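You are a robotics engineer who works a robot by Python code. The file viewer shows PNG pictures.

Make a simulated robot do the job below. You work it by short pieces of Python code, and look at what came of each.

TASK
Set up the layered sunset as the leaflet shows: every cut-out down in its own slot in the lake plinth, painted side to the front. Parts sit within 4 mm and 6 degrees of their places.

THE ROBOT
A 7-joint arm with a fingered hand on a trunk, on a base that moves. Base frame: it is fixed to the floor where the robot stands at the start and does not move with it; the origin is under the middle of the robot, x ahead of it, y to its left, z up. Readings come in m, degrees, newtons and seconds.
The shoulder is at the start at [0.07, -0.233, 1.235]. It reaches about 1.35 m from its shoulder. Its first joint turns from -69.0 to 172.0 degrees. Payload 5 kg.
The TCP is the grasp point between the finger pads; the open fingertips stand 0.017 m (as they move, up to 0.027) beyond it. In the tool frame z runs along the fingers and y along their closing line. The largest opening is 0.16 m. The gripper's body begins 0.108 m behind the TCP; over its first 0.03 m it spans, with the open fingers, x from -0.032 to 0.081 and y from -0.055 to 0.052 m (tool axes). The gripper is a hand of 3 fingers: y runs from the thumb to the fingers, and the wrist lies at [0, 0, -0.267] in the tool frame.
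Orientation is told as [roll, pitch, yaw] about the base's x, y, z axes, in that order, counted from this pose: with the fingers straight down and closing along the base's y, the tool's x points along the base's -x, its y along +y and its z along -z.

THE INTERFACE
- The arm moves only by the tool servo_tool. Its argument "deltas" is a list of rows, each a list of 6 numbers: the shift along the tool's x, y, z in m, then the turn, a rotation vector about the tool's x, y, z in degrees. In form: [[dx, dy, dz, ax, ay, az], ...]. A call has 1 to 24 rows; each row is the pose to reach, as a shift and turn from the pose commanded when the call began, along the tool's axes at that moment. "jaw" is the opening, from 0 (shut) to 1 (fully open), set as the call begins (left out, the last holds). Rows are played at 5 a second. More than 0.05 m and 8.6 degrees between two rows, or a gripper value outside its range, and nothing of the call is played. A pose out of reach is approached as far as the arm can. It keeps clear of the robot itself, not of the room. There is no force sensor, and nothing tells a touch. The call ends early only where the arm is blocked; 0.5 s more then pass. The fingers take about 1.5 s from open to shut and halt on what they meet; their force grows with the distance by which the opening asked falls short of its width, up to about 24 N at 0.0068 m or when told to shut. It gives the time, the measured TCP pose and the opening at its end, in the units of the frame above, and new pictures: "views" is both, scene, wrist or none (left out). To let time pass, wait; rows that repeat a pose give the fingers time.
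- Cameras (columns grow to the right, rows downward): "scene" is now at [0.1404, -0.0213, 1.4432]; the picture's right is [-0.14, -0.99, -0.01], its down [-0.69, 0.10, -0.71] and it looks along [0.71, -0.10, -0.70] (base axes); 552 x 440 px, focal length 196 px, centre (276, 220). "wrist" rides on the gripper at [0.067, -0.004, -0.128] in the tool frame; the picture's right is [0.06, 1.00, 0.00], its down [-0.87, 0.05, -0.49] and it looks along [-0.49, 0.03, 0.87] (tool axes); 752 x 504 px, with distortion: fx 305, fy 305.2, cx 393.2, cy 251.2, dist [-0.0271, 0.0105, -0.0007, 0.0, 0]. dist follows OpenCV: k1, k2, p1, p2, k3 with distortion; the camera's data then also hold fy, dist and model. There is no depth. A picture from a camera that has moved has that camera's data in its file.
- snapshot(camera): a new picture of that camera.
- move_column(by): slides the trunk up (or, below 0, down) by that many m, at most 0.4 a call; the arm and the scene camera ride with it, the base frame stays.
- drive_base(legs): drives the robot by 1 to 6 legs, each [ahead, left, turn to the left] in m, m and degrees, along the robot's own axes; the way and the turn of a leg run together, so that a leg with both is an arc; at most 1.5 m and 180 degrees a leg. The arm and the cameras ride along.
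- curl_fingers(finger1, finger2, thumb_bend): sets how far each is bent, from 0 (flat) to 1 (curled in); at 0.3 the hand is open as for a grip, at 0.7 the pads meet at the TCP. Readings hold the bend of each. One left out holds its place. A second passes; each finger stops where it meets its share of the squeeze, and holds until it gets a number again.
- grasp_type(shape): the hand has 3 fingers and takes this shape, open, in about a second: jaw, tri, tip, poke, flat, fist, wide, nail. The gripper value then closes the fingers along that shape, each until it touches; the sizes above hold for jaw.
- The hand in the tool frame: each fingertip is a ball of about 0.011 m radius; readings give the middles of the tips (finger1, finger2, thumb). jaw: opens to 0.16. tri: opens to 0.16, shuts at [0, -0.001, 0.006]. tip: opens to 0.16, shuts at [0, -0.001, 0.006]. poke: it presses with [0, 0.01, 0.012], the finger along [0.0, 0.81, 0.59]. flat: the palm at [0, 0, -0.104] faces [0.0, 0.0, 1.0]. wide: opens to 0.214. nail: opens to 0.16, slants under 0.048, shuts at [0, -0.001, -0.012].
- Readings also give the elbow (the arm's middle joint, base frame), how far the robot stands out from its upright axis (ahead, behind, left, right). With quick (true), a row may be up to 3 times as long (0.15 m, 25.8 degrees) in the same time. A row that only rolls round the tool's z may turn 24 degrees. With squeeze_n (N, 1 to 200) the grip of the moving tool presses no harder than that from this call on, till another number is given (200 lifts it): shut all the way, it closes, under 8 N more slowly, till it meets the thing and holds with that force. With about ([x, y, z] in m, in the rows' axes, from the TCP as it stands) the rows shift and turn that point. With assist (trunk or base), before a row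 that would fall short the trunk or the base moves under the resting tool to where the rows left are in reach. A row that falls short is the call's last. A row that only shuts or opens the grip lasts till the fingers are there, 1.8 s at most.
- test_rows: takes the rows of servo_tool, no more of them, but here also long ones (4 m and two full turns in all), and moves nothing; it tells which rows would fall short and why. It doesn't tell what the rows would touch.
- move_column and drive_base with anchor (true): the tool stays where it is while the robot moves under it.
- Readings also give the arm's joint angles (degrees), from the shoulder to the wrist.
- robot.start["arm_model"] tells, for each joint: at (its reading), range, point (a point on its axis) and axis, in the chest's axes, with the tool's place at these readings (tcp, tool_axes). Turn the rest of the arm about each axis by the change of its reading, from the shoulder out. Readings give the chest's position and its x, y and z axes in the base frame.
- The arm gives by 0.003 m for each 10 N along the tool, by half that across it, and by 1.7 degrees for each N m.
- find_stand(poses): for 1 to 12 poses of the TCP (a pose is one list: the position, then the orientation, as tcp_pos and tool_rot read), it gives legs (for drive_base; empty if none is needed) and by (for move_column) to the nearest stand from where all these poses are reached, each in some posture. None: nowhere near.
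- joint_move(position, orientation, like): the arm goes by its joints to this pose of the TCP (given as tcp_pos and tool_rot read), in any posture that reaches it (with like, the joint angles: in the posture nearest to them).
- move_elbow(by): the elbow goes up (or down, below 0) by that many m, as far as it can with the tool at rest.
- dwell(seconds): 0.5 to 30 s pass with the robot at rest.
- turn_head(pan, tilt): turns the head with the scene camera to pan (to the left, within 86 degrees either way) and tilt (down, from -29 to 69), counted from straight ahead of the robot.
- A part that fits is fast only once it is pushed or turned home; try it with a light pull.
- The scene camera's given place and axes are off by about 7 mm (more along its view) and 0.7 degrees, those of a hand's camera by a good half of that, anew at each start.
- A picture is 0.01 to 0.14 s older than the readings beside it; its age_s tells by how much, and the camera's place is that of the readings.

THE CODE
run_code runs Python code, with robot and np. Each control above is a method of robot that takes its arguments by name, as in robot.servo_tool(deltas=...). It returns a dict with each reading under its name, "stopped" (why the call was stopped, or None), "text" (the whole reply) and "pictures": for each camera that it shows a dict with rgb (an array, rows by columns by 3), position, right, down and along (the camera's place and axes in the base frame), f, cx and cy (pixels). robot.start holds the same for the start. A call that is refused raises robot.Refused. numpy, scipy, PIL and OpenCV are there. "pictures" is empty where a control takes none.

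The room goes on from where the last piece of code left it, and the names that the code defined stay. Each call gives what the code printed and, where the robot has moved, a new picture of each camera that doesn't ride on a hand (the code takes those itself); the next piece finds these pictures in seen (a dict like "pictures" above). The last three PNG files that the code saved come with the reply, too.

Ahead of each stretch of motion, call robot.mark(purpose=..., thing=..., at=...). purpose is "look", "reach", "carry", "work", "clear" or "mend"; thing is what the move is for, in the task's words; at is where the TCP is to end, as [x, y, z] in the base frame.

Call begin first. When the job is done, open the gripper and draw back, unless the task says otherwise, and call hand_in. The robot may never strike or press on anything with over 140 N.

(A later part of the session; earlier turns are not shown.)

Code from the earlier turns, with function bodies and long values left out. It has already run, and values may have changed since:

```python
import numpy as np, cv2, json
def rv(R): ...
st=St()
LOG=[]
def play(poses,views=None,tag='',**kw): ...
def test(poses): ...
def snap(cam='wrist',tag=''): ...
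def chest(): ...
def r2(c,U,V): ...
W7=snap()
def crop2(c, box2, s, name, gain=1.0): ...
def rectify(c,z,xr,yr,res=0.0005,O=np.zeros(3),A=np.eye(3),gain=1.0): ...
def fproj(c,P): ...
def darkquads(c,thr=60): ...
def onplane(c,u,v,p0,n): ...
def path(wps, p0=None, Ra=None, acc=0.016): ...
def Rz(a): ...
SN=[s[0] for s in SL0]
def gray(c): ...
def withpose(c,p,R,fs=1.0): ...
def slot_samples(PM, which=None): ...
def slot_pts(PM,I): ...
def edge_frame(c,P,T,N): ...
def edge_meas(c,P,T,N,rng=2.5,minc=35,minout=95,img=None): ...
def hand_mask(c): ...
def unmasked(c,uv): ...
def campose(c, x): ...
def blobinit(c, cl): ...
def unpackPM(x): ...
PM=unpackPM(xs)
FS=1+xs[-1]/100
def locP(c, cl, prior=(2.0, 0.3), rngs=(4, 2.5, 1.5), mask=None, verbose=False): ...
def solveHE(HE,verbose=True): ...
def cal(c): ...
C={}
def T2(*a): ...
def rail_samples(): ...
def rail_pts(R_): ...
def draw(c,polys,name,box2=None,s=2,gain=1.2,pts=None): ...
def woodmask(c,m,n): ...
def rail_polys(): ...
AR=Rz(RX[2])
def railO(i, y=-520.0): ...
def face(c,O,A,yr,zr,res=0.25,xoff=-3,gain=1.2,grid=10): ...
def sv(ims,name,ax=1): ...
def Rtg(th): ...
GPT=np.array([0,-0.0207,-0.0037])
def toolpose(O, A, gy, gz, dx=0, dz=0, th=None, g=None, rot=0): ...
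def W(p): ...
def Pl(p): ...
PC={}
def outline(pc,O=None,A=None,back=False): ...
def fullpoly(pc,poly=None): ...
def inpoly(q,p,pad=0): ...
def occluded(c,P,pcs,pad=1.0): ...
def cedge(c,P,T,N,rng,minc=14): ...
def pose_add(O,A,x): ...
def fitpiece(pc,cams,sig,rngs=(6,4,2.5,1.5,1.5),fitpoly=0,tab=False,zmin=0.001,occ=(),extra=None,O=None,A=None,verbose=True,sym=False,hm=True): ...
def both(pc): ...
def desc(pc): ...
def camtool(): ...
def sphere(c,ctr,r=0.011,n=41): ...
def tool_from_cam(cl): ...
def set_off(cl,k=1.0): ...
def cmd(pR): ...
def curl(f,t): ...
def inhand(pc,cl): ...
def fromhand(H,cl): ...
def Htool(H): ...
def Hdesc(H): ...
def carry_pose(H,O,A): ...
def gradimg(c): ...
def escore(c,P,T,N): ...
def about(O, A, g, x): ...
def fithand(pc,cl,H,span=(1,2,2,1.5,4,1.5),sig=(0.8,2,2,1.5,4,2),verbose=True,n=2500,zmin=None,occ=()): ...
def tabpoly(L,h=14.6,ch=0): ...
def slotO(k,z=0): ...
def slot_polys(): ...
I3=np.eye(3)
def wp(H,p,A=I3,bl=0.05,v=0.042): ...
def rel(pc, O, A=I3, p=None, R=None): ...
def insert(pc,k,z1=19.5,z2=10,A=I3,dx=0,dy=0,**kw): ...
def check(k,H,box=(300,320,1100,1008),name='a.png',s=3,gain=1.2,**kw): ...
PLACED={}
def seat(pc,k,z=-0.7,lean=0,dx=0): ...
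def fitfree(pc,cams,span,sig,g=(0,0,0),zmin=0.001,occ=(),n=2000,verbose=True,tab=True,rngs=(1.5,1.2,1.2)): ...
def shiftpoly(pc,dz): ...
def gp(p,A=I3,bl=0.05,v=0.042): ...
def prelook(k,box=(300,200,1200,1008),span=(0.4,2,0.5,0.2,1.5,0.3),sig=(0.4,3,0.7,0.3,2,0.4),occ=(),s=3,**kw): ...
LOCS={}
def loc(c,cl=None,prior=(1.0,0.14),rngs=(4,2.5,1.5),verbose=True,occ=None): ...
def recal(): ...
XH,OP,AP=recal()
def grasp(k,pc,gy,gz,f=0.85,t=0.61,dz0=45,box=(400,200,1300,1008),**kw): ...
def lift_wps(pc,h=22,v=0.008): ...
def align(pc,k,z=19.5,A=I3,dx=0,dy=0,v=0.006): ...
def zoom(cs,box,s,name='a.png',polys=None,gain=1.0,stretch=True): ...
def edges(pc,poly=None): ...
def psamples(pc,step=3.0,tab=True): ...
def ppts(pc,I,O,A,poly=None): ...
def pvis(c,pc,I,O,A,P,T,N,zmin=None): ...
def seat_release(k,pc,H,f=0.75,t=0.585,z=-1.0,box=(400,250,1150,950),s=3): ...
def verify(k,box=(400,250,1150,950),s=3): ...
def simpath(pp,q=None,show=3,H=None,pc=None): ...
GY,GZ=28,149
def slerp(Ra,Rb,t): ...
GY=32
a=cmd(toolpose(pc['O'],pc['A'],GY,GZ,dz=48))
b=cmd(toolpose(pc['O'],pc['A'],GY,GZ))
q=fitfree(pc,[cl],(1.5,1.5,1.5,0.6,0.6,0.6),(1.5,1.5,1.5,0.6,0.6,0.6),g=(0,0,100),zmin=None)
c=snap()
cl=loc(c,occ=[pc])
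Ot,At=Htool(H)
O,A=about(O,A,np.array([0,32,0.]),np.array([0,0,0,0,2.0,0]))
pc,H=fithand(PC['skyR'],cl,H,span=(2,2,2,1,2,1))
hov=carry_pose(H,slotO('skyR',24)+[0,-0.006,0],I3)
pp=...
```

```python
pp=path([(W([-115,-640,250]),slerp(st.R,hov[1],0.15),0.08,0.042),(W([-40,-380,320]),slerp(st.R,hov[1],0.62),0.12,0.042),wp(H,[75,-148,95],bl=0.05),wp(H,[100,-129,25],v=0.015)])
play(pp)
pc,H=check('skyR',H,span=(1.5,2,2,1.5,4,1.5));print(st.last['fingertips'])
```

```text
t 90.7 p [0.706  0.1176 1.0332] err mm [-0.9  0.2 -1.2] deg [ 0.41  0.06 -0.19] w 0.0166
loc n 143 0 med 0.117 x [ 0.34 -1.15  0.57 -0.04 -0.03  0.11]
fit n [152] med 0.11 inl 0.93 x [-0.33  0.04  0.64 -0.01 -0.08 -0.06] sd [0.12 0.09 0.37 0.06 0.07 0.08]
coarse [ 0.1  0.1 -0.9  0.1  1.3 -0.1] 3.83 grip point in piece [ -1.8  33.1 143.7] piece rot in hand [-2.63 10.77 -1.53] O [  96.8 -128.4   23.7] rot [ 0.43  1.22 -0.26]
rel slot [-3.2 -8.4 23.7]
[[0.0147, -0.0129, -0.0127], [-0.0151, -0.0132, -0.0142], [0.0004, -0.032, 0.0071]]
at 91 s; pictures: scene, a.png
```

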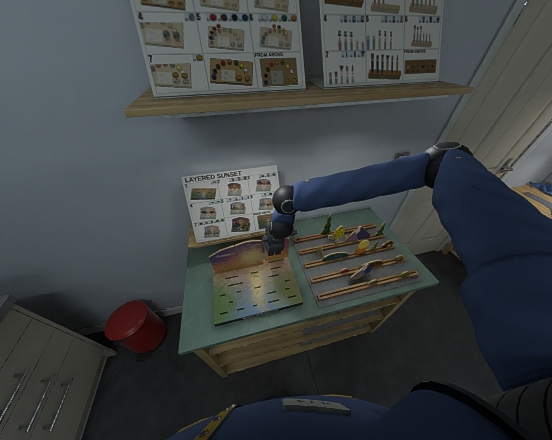

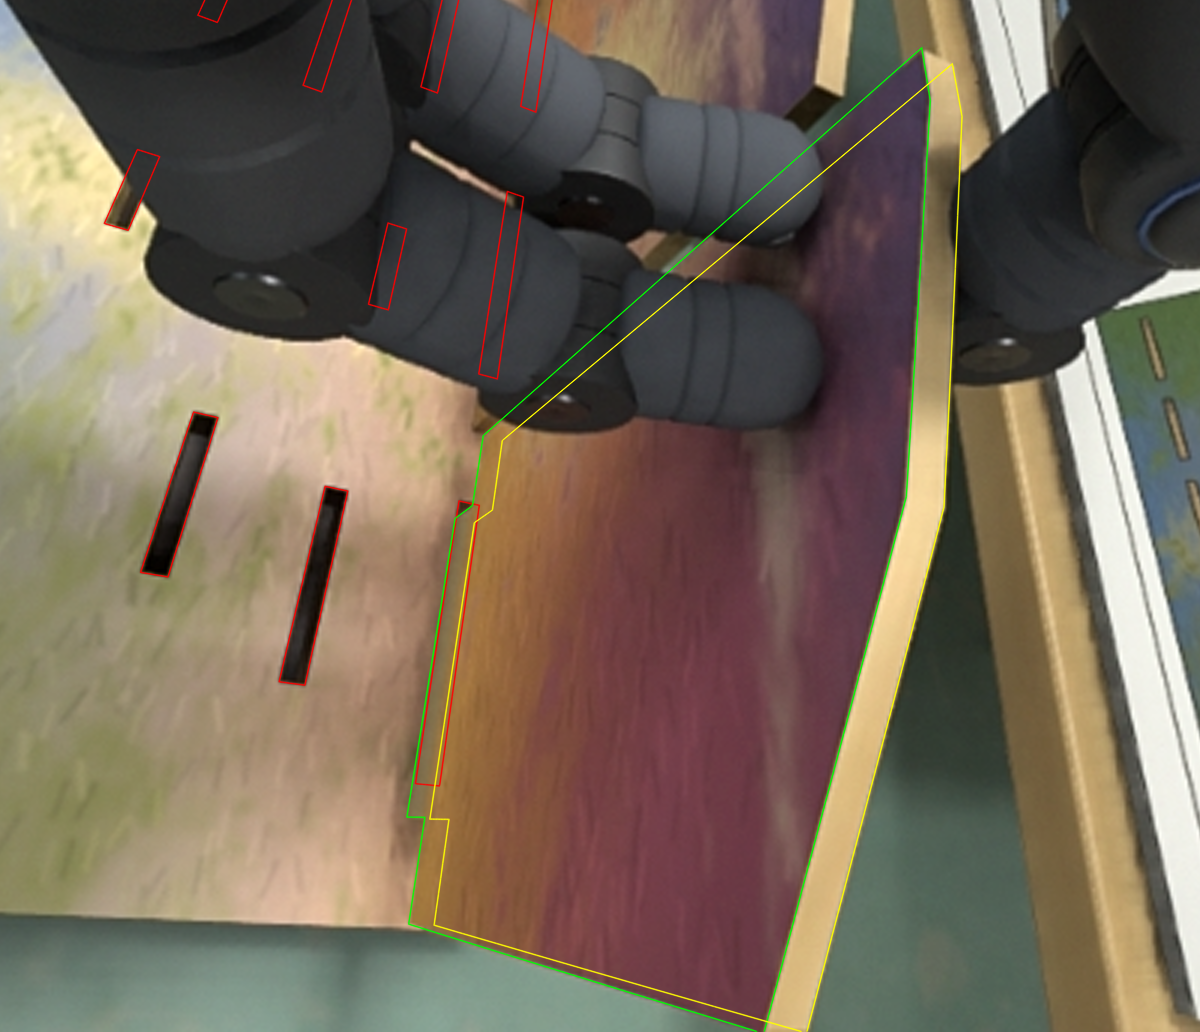

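```python
def tabzoom(pc,k,name='b.png',m=26):
    cl=st.cl;P=np.r_[slot_polys()[SN.index(k)],np.array([[-3,y,z] for y in (-pc['L']/2-8,pc['L']/2) for z in (0,-15)])/1000@pc['A'].T+pc['O']]
    uv=fproj(cl,P);U=1503-((uv[:,0]+.5)*2-.5);V=1007-((uv[:,1]+.5)*2-.5)
    box=(int(U.min()-m)//2*2,int(V.min()-m)//2*2,int(U.max()+m)//2*2,int(V.max()+m)//2*2)
    s=int(min(12,2000/(box[3]-box[1]),1900/(box[2]-box[0])))
    zoom([cl,cl],box,s,name,polys=[[],slot_polys()+both(pc)[:1]])
align(pc,'skyR',dy=-0.3)
pc,H=check('skyR',H,span=(0.5,1,1,0.5,1,0.5));tabzoom(pc,'skyR')
```

```text
t 91.6 p [0.7066 0.1246 1.0291] err mm [ 0.4 -1.8 -0.5] deg [ 0.29 -0.05  0.19] w 0.0166
loc n 141 0 med 0.108 x [-0.51 -0.83  0.13 -0.1  -0.    0.07]
fit n [176] med 0.1 inl 1.0 x [-0.04  0.02 -0.31  0.04  0.16  0.1 ] sd [0.1  0.07 0.3  0.05 0.06 0.07]
coarse [-0.3  0.1  0.3  0.  -0.1 -0.1] 4.81 grip point in piece [ -1.8  33.1 143.7] piece rot in hand [-2.58 10.78 -1.56] O [ 100.1 -121.5   19.6] rot [-0.02 -0.01  0.23]
rel slot [ 0.1 -1.5 19.6]
at 92 s; pictures: scene, a.png, b.png
```

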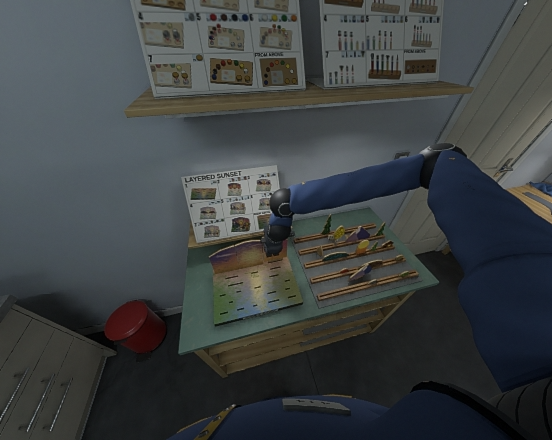

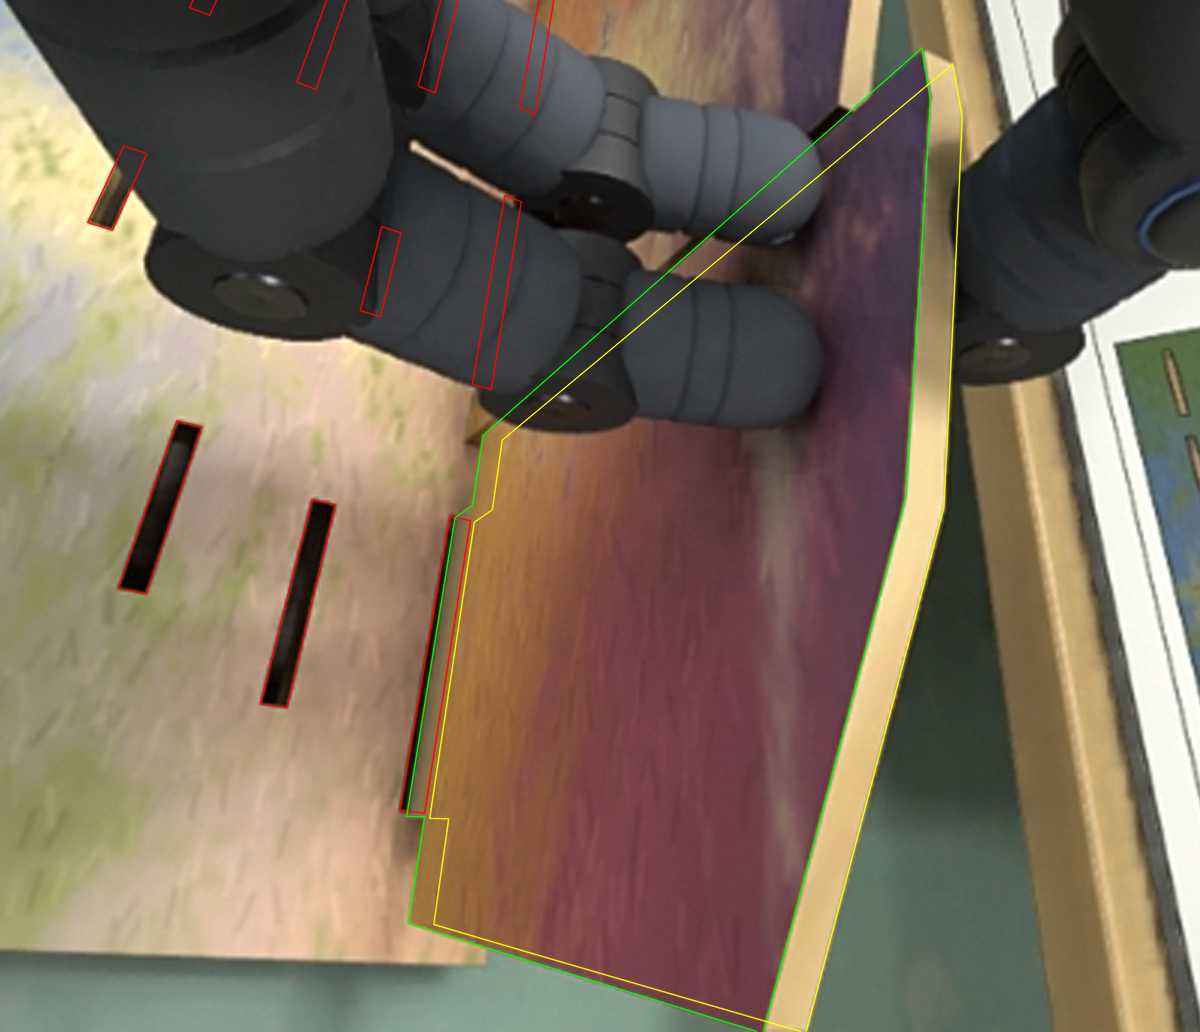

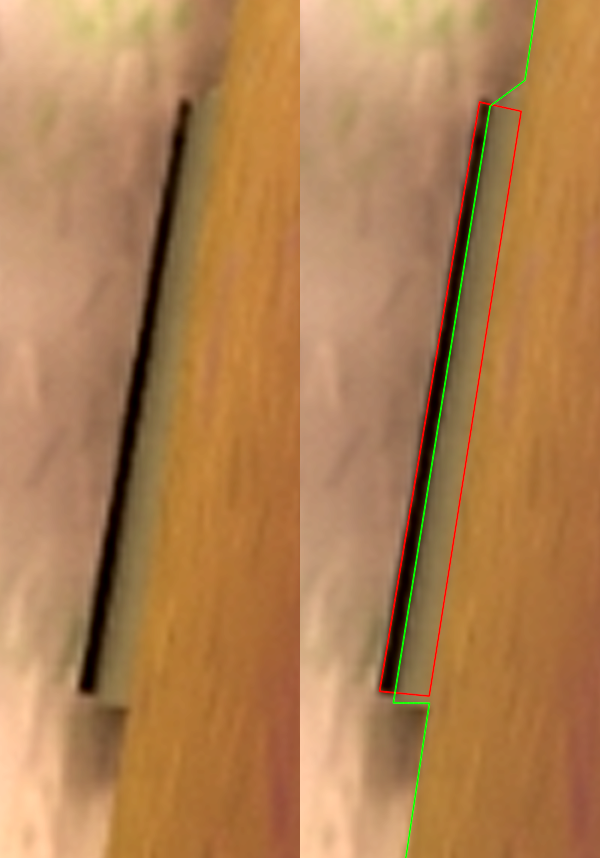

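```python
insert(pc,'skyR',z1=18.3,z2=9,dy=0.2)
pc,H=check('skyR',H,zmin=0.0005,span=(0.7,1,3,0.6,1,0.6))
```

```text
t 92.7 p [0.7049 0.1269 1.0181] err mm [-1.3 -1.3 -0.8] deg [ 0.16  0.02 -0.17] w 0.0166
loc n 135 0 med 0.093 x [-0.02 -1.17  0.94 -0.13  0.02  0.01]
fit n [132] med 0.11 inl 0.92 x [-0.37  0.29  1.44  0.08 -0.4   0.18] sd [0.18 0.08 0.44 0.06 0.09 0.09]
coarse [ 0.2 -0.  -0.7 -0.2  1.4  0.5] 4.9 grip point in piece [ -0.5  33.  142.8] piece rot in hand [-2.59 11.79 -0.91] O [  96.2 -118.8    9.6] rot [-0.08  1.05  0.42]
rel slot [-3.8  1.2  9.6]
at 93 s; pictures: scene, a.png
```

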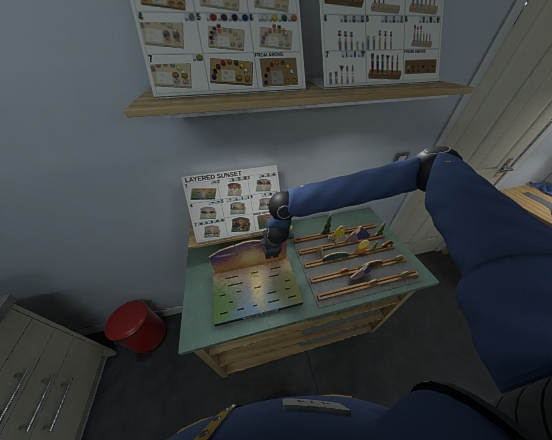

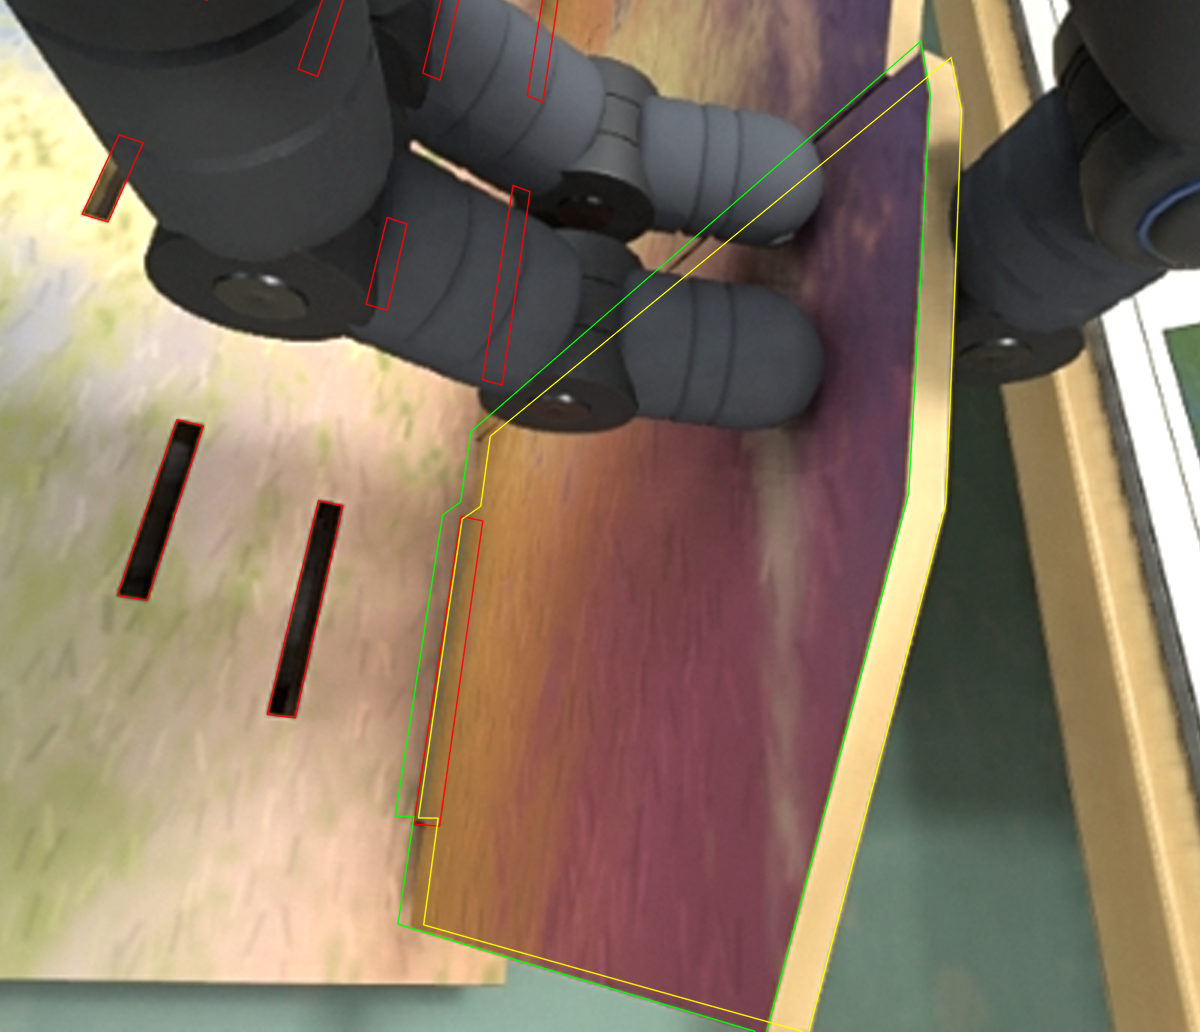

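```python
Hprev=None
cl=st.cl;cprev=LOCS[LOG[-2]['id']]
q,Hp=fithand(PC['skyR'],cprev,H,span=(1.5,1,1,0.7,1.5,0.7))
def track(k,cl,H,zmin=0.0005):
    O,A=fromhand(H,cl);Ot,At=Htool(H);g=At.T@(GPT-Ot)*1000;g[0]=0;sig=np.array([0.4,0.6,2,0.6,0.25,0.4])
    def extra(Ox,Ax): return np.r_[A.T@(Ox+Ax@g/1000-O-A@g/1000)*1000,rv(A.T@Ax)]/sig
    out=fitpiece(PC[k],[cl],[50]*6,O=O,A=A,tab=False,zmin=zmin,rngs=(2.0,1.5,1.2),extra=extra)
    Hn=inhand(out,cl);print(Hdesc(Hn),'rel slot',np.round((out['O']-slotO(k))*1000,1),np.round(rv(out['A']),2));return out,Hn
def check2(k,H,box=(400,250,1150,1008),s=3):
    c=snap();cl=loc(c,occ=list(PLACED.values())+[dict(PC[k],**dict(zip('OA',fromhand(H,cal(c)))))]);st.cl=cl
    pc,H=track(k,cl,H);draw(cl,slot_polys()+both(pc),'a.png',box,s=s);return pc,H
pc,H=track('skyR',cl,Hp);tabzoom(pc,'skyR')
```

```text
fit n [176] med 0.1 inl 1.0 x [-0.07 -0.08 -0.21 -0.01  0.16  0.02] sd [0.11 0.07 0.33 0.05 0.06 0.07]
coarse [ 0.8 -0.  -0.4  0.1 -1.2 -0.7] 4.77 grip point in piece [ -1.6  33.1 143.5] piece rot in hand [-2.6  10.74 -1.56] O [ 100.  -121.5   19.9] rot [-0.04 -0.05  0.23]
fit n [87] med 0.05 inl 0.98 x [ 0.49 -0.78  0.07 -0.29 -0.12 -0.08] sd [0.24 0.07 0.29 0.05 0.12 0.08]
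grip point in piece [ -1.9  33.1 143.5] piece rot in hand [-2.9  10.62 -1.61] rel slot [0.  0.5 9. ] [-0.3  -0.11 -0.33]
at 93 s; pictures: b.png
```

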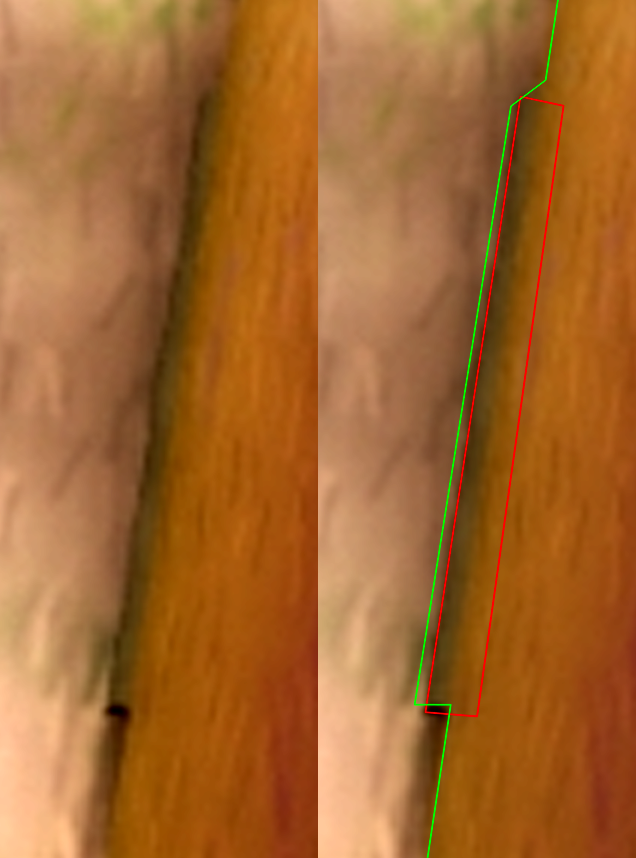

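```python
q=seat_release('skyR',pc,H,t=0.575,box=(400,250,1150,1008))
sv([face(C['W2'],railO(2,0),AR,(-690,-500),(-10,130)),face(C['W3'],railO(2,0),AR,(-600,-420),(-10,130))],'b.png')
```

```text
t 93.9 p [0.7055 0.1276 1.0099] err mm [-0.9  0.7  0.8] deg [ 0.07 -0.09  0.1 ] w 0.0167
bend [0.75, 0.75, 0.55] tips [[0.0134, 0.001, -0.0014], [-0.0147, 0.0007, -0.0008], [0.0003, -0.0412, 0.0046]] w 0.0304 
loc n 136 0 med 0.107 x [ 0.31 -0.44  0.79 -0.16  0.    0.02]
fit n [88] med 0.09 inl 0.99 x [-0.15 -0.09  0.12 -0.03  0.11 -0.07] sd [0.35 0.09 0.27 0.06 0.17 0.12]
coarse [-0.1  0.4  0.9  0.1 -0.6  0.3] 6.28 O [  99.8 -119.7    1. ] rot [ 0.04 -0.45  0.2 ]
rel slot [-0.2  0.3  1. ]
at 95 s; pictures: scene, a.png, b.png
```

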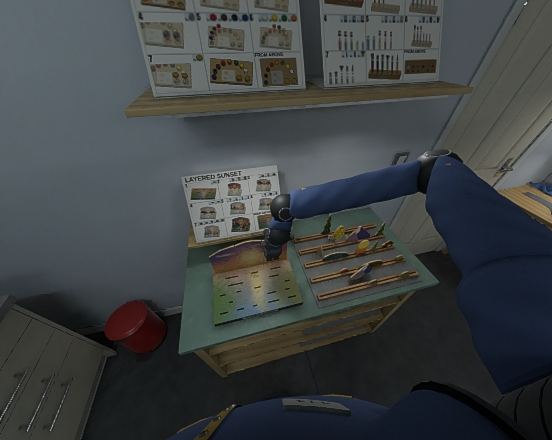

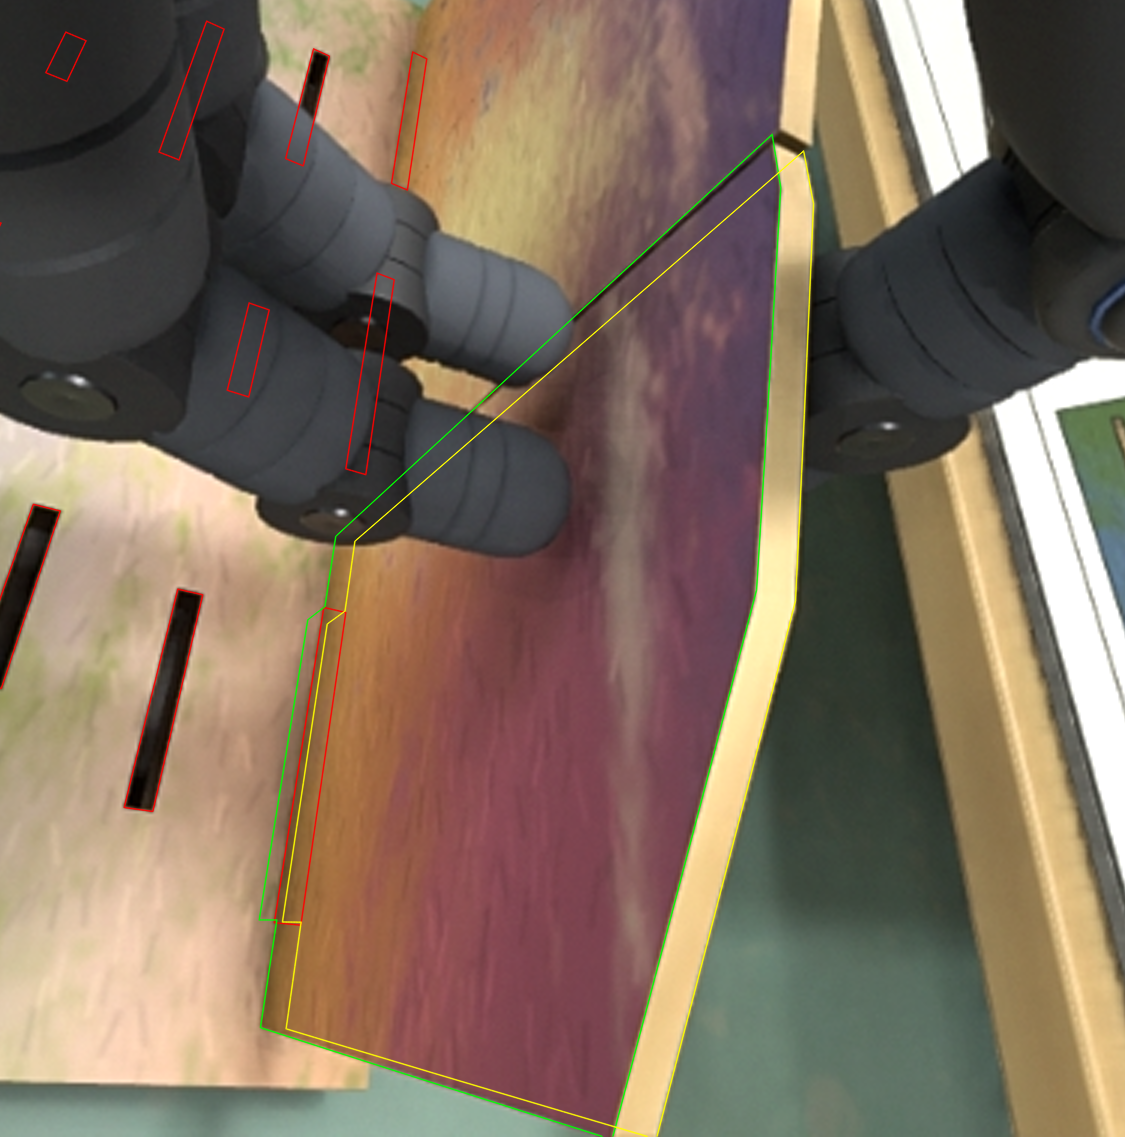

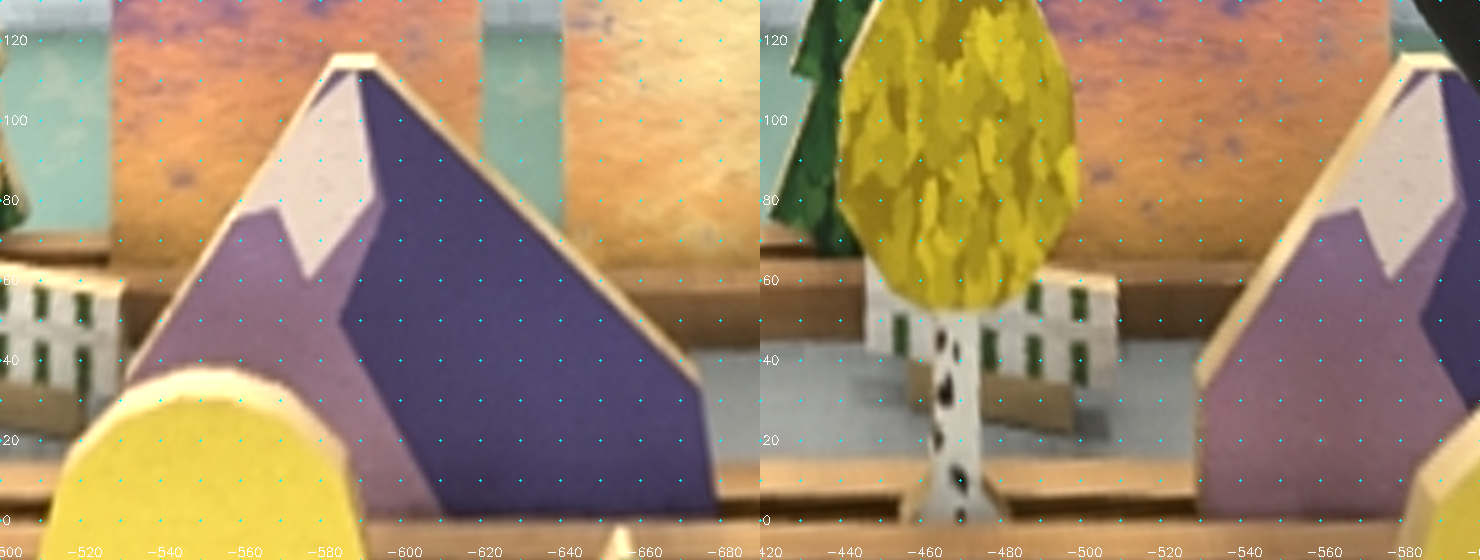

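```python
ct=withpose(W7,*camtool(),FS)
def onx_(U,V,x): return onplane(*r2(ct,U,V),[x,0,0],np.array([1.,0,0]))*1000
for n,pip,out,dip in [('0.62 free',(1142,457),(1238,420),(928,540)),('0.55 free',(1202,447),(1306,410),(984,540)),('0.57 free',(1185,453),(1288,412),(966,543)),('skyL held',(1172,457),(1256,418),(955,541)),('skyM held',(1140,457),(1240,425),(968,555))]:
    a=onx_(*pip,0.014);b=onx_(*dip,0.011);o=onx_(*out,0.012)
    s=''
    for th in (17,22,27):
        nn=Rtg(th)[:,1];g=GPT*1000+[0,-1,0];s+=' th%d: pip %.1f dip %.1f |'%(th,-(a-g)@nn,-(b-g)@nn)
    print(n,np.round(a,1),np.round(o,1),np.round(b,1),s)
ZR=-0.0023
def railpiece(k,i,yc,poly,sym=False):
    L=round(PM['L'][SN.index(k)]*1000-0.6);p=np.array(poly,float);p[:,0]-=yc;p[:,1]+=2.3;p[0,1]=p[-1,1]=0
    PC[k]=dict(poly=[tuple(x) for x in p],L=L,O=railO(i,yc)+[0,0,ZR],A=AR);return PC[k]
railpiece('mtL',2,-604.5,[(-529.5,0),(-531,33),(-583.5,112.5),(-594,112.5),(-675,33),(-679.5,0)])
cams=[C['W1'],C['W2'],C['W3'],LOCS[C['P1']['id']]]
sv([face(C['W2'],railO(3,0),AR,(-610,-530),(-10,115),res=0.15),face(C['W3'],railO(3,0),AR,(-610,-530),(-10,115),res=0.15),face(C['P3'],railO(3,0),AR,(-610,-530),(-10,115),res=0.15)],'b.png')
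sunp=[(-537.8,0),(-537.8,72),(-542,87),(-553,98.5),(-568,102.5),(-583,98.5),(-594,87),(-598.2,72),(-598.2,0)]
railpiece('sun',3,-568,sunp)
PC['mtL']=fitpiece(PC['mtL'],cams,[0.3,0.1,0.05,0.1,2,0.3],fitpoly=1.5,rngs=(3,2,1.5,1.5),occ=[PC['sun']]);print(desc(PC['mtL']),np.array(PC['mtL']['poly']))
zoom([C['W2']],(580,250,860,460),8,polys=[both(PC['mtL'])])
```

```text
0.62 free [ 14.  -60.3 -55.4] [ 12.  -70.2 -62.8] [ 11.  -39.1 -18.3]  th17: pip 21.8 dip 12.4 | th22: pip 16.4 dip 10.7 | th27: pip 10.9 dip 8.9 |
0.55 free [ 14.  -67.2 -58.7] [ 12.  -77.5 -65.7] [ 11.  -50.3 -19.5]  th17: pip 27.5 dip 22.7 | th22: pip 21.6 dip 20.6 | th27: pip 15.6 dip 18.3 |
0.57 free [ 14.  -65.8 -57. ] [ 12.  -75.5 -65.1] [ 11.  -47.2 -17.7]  th17: pip 26.6 dip 20.3 | th22: pip 21.0 dip 18.4 | th27: pip 15.1 dip 16.3 |
skyL held [ 14.  -64.6 -55.8] [ 12.  -72.3 -63.5] [ 11.  -44.7 -18.4]  th17: pip 25.8 dip 17.7 | th22: pip 20.3 dip 15.8 | th27: pip 14.6 dip 13.8 |
skyM held [ 14.  -60.  -55.4] [ 12.  -71.3 -61.7] [ 11.  -49.6 -12.1]  th17: pip 21.5 dip 24.3 | th22: pip 16.2 dip 22.8 | th27: pip 10.7 dip 21.1 |
fit n [59, 33, 65, 137] med 0.13 inl 0.87 x [-0.18  0.01  0.   -0.01 -0.16 -0.09] sd [0.14 0.1  0.05 0.1  0.1  0.06]
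O [ 127.9 -604.    -3.4] rot [-0.01 -0.16  0.22] [[ 75.38   0.  ]
 [ 73.88  35.72]
 [ 21.11 115.66]
 [ 11.03 115.48]
 [-70.36  36.04]
 [-74.54   0.  ]]
at 95 s; pictures: b.png, a.png
```

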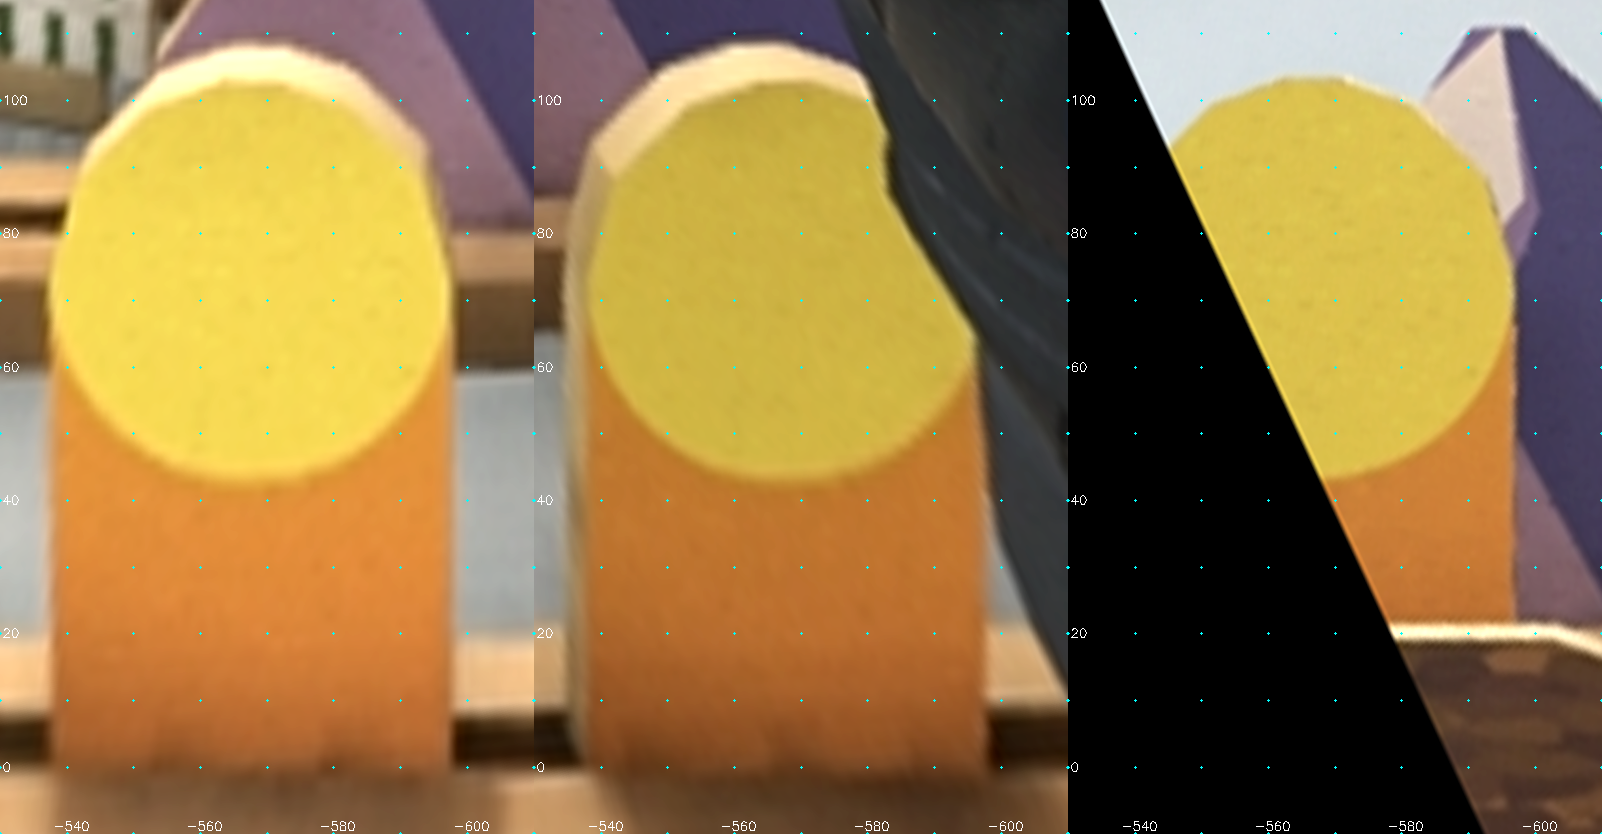

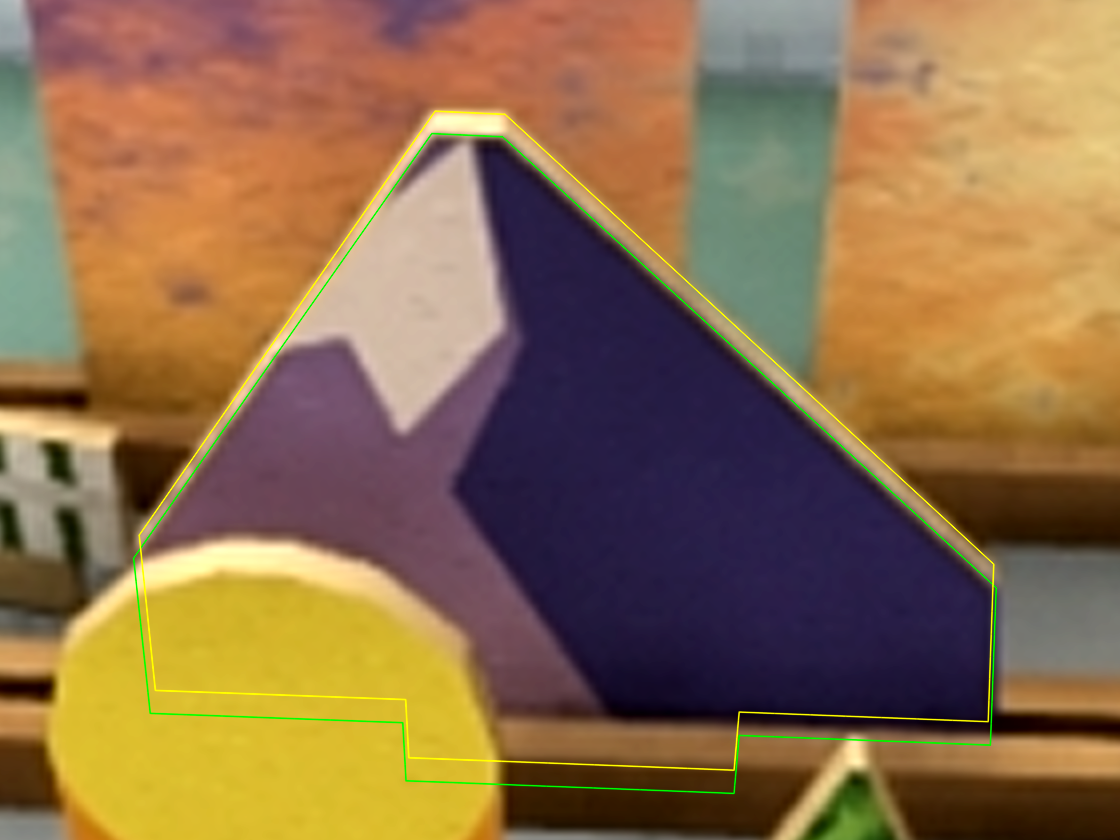

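```python
for n,pip,dip in [('0.62',(352,495),(518,590)),('0.75',(440,512),(622,597)),('0.79',(452,510),(645,591)),('0.81h',(460,512),(670,590))]:
    print(n,np.round(onx_(*pip,0.0275),1),np.round(onx_(*dip,0.025),1))
print('pip rim',onx_(370,492,0.0275),onx_(522,520,0.0275),'dip rim',onx_(573,590,0.025),onx_(672,598,0.025))
sv([face(C['W3'],railO(4,0),AR,(-680,-370),(-10,60),res=0.17),face(C['W2'],railO(4,0),AR,(-680,-370),(-10,60),res=0.17),face(C['P3'],railO(4,0),AR,(-680,-370),(-10,60),res=0.17)],'a.png',0)
sv([face(C['W3'],railO(3,0),AR,(-530,-340),(-10,65),res=0.15),face(C['W4'],railO(3,0),AR,(-530,-340),(-10,65),res=0.15)],'b.png',0)
sv([face(C['W2'],railO(2,0),AR,(-780,-690),(-10,160),res=0.2),face(C['W1'],railO(2,0),AR,(-780,-690),(-10,160),res=0.2),face(C['W3'],railO(2,0),AR,(-510,-420),(-10,160),res=0.2),face(C['W2'],railO(2,0),AR,(-510,-420),(-10,160),res=0.2)],'c.png')
```

```text
0.62 [ 27.5  57.3 -55.9] [ 25.   45.3 -13.8]
0.75 [ 27.5  45.8 -51.9] [ 25.   23.7 -13. ]
0.79 [ 27.5  43.6 -52.7] [ 25.   18.5 -17.1]
0.81h [ 27.5  42.6 -52.2] [ 25.   13.4 -18.4]
pip rim [ 27.5     54.0353 -57.0325] [ 27.5     33.5659 -50.5595] dip rim [ 25.      33.3958 -15.5592] [ 25.      13.2639 -14.0058]
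at 95 s; pictures: a.png, b.png, c.png
```

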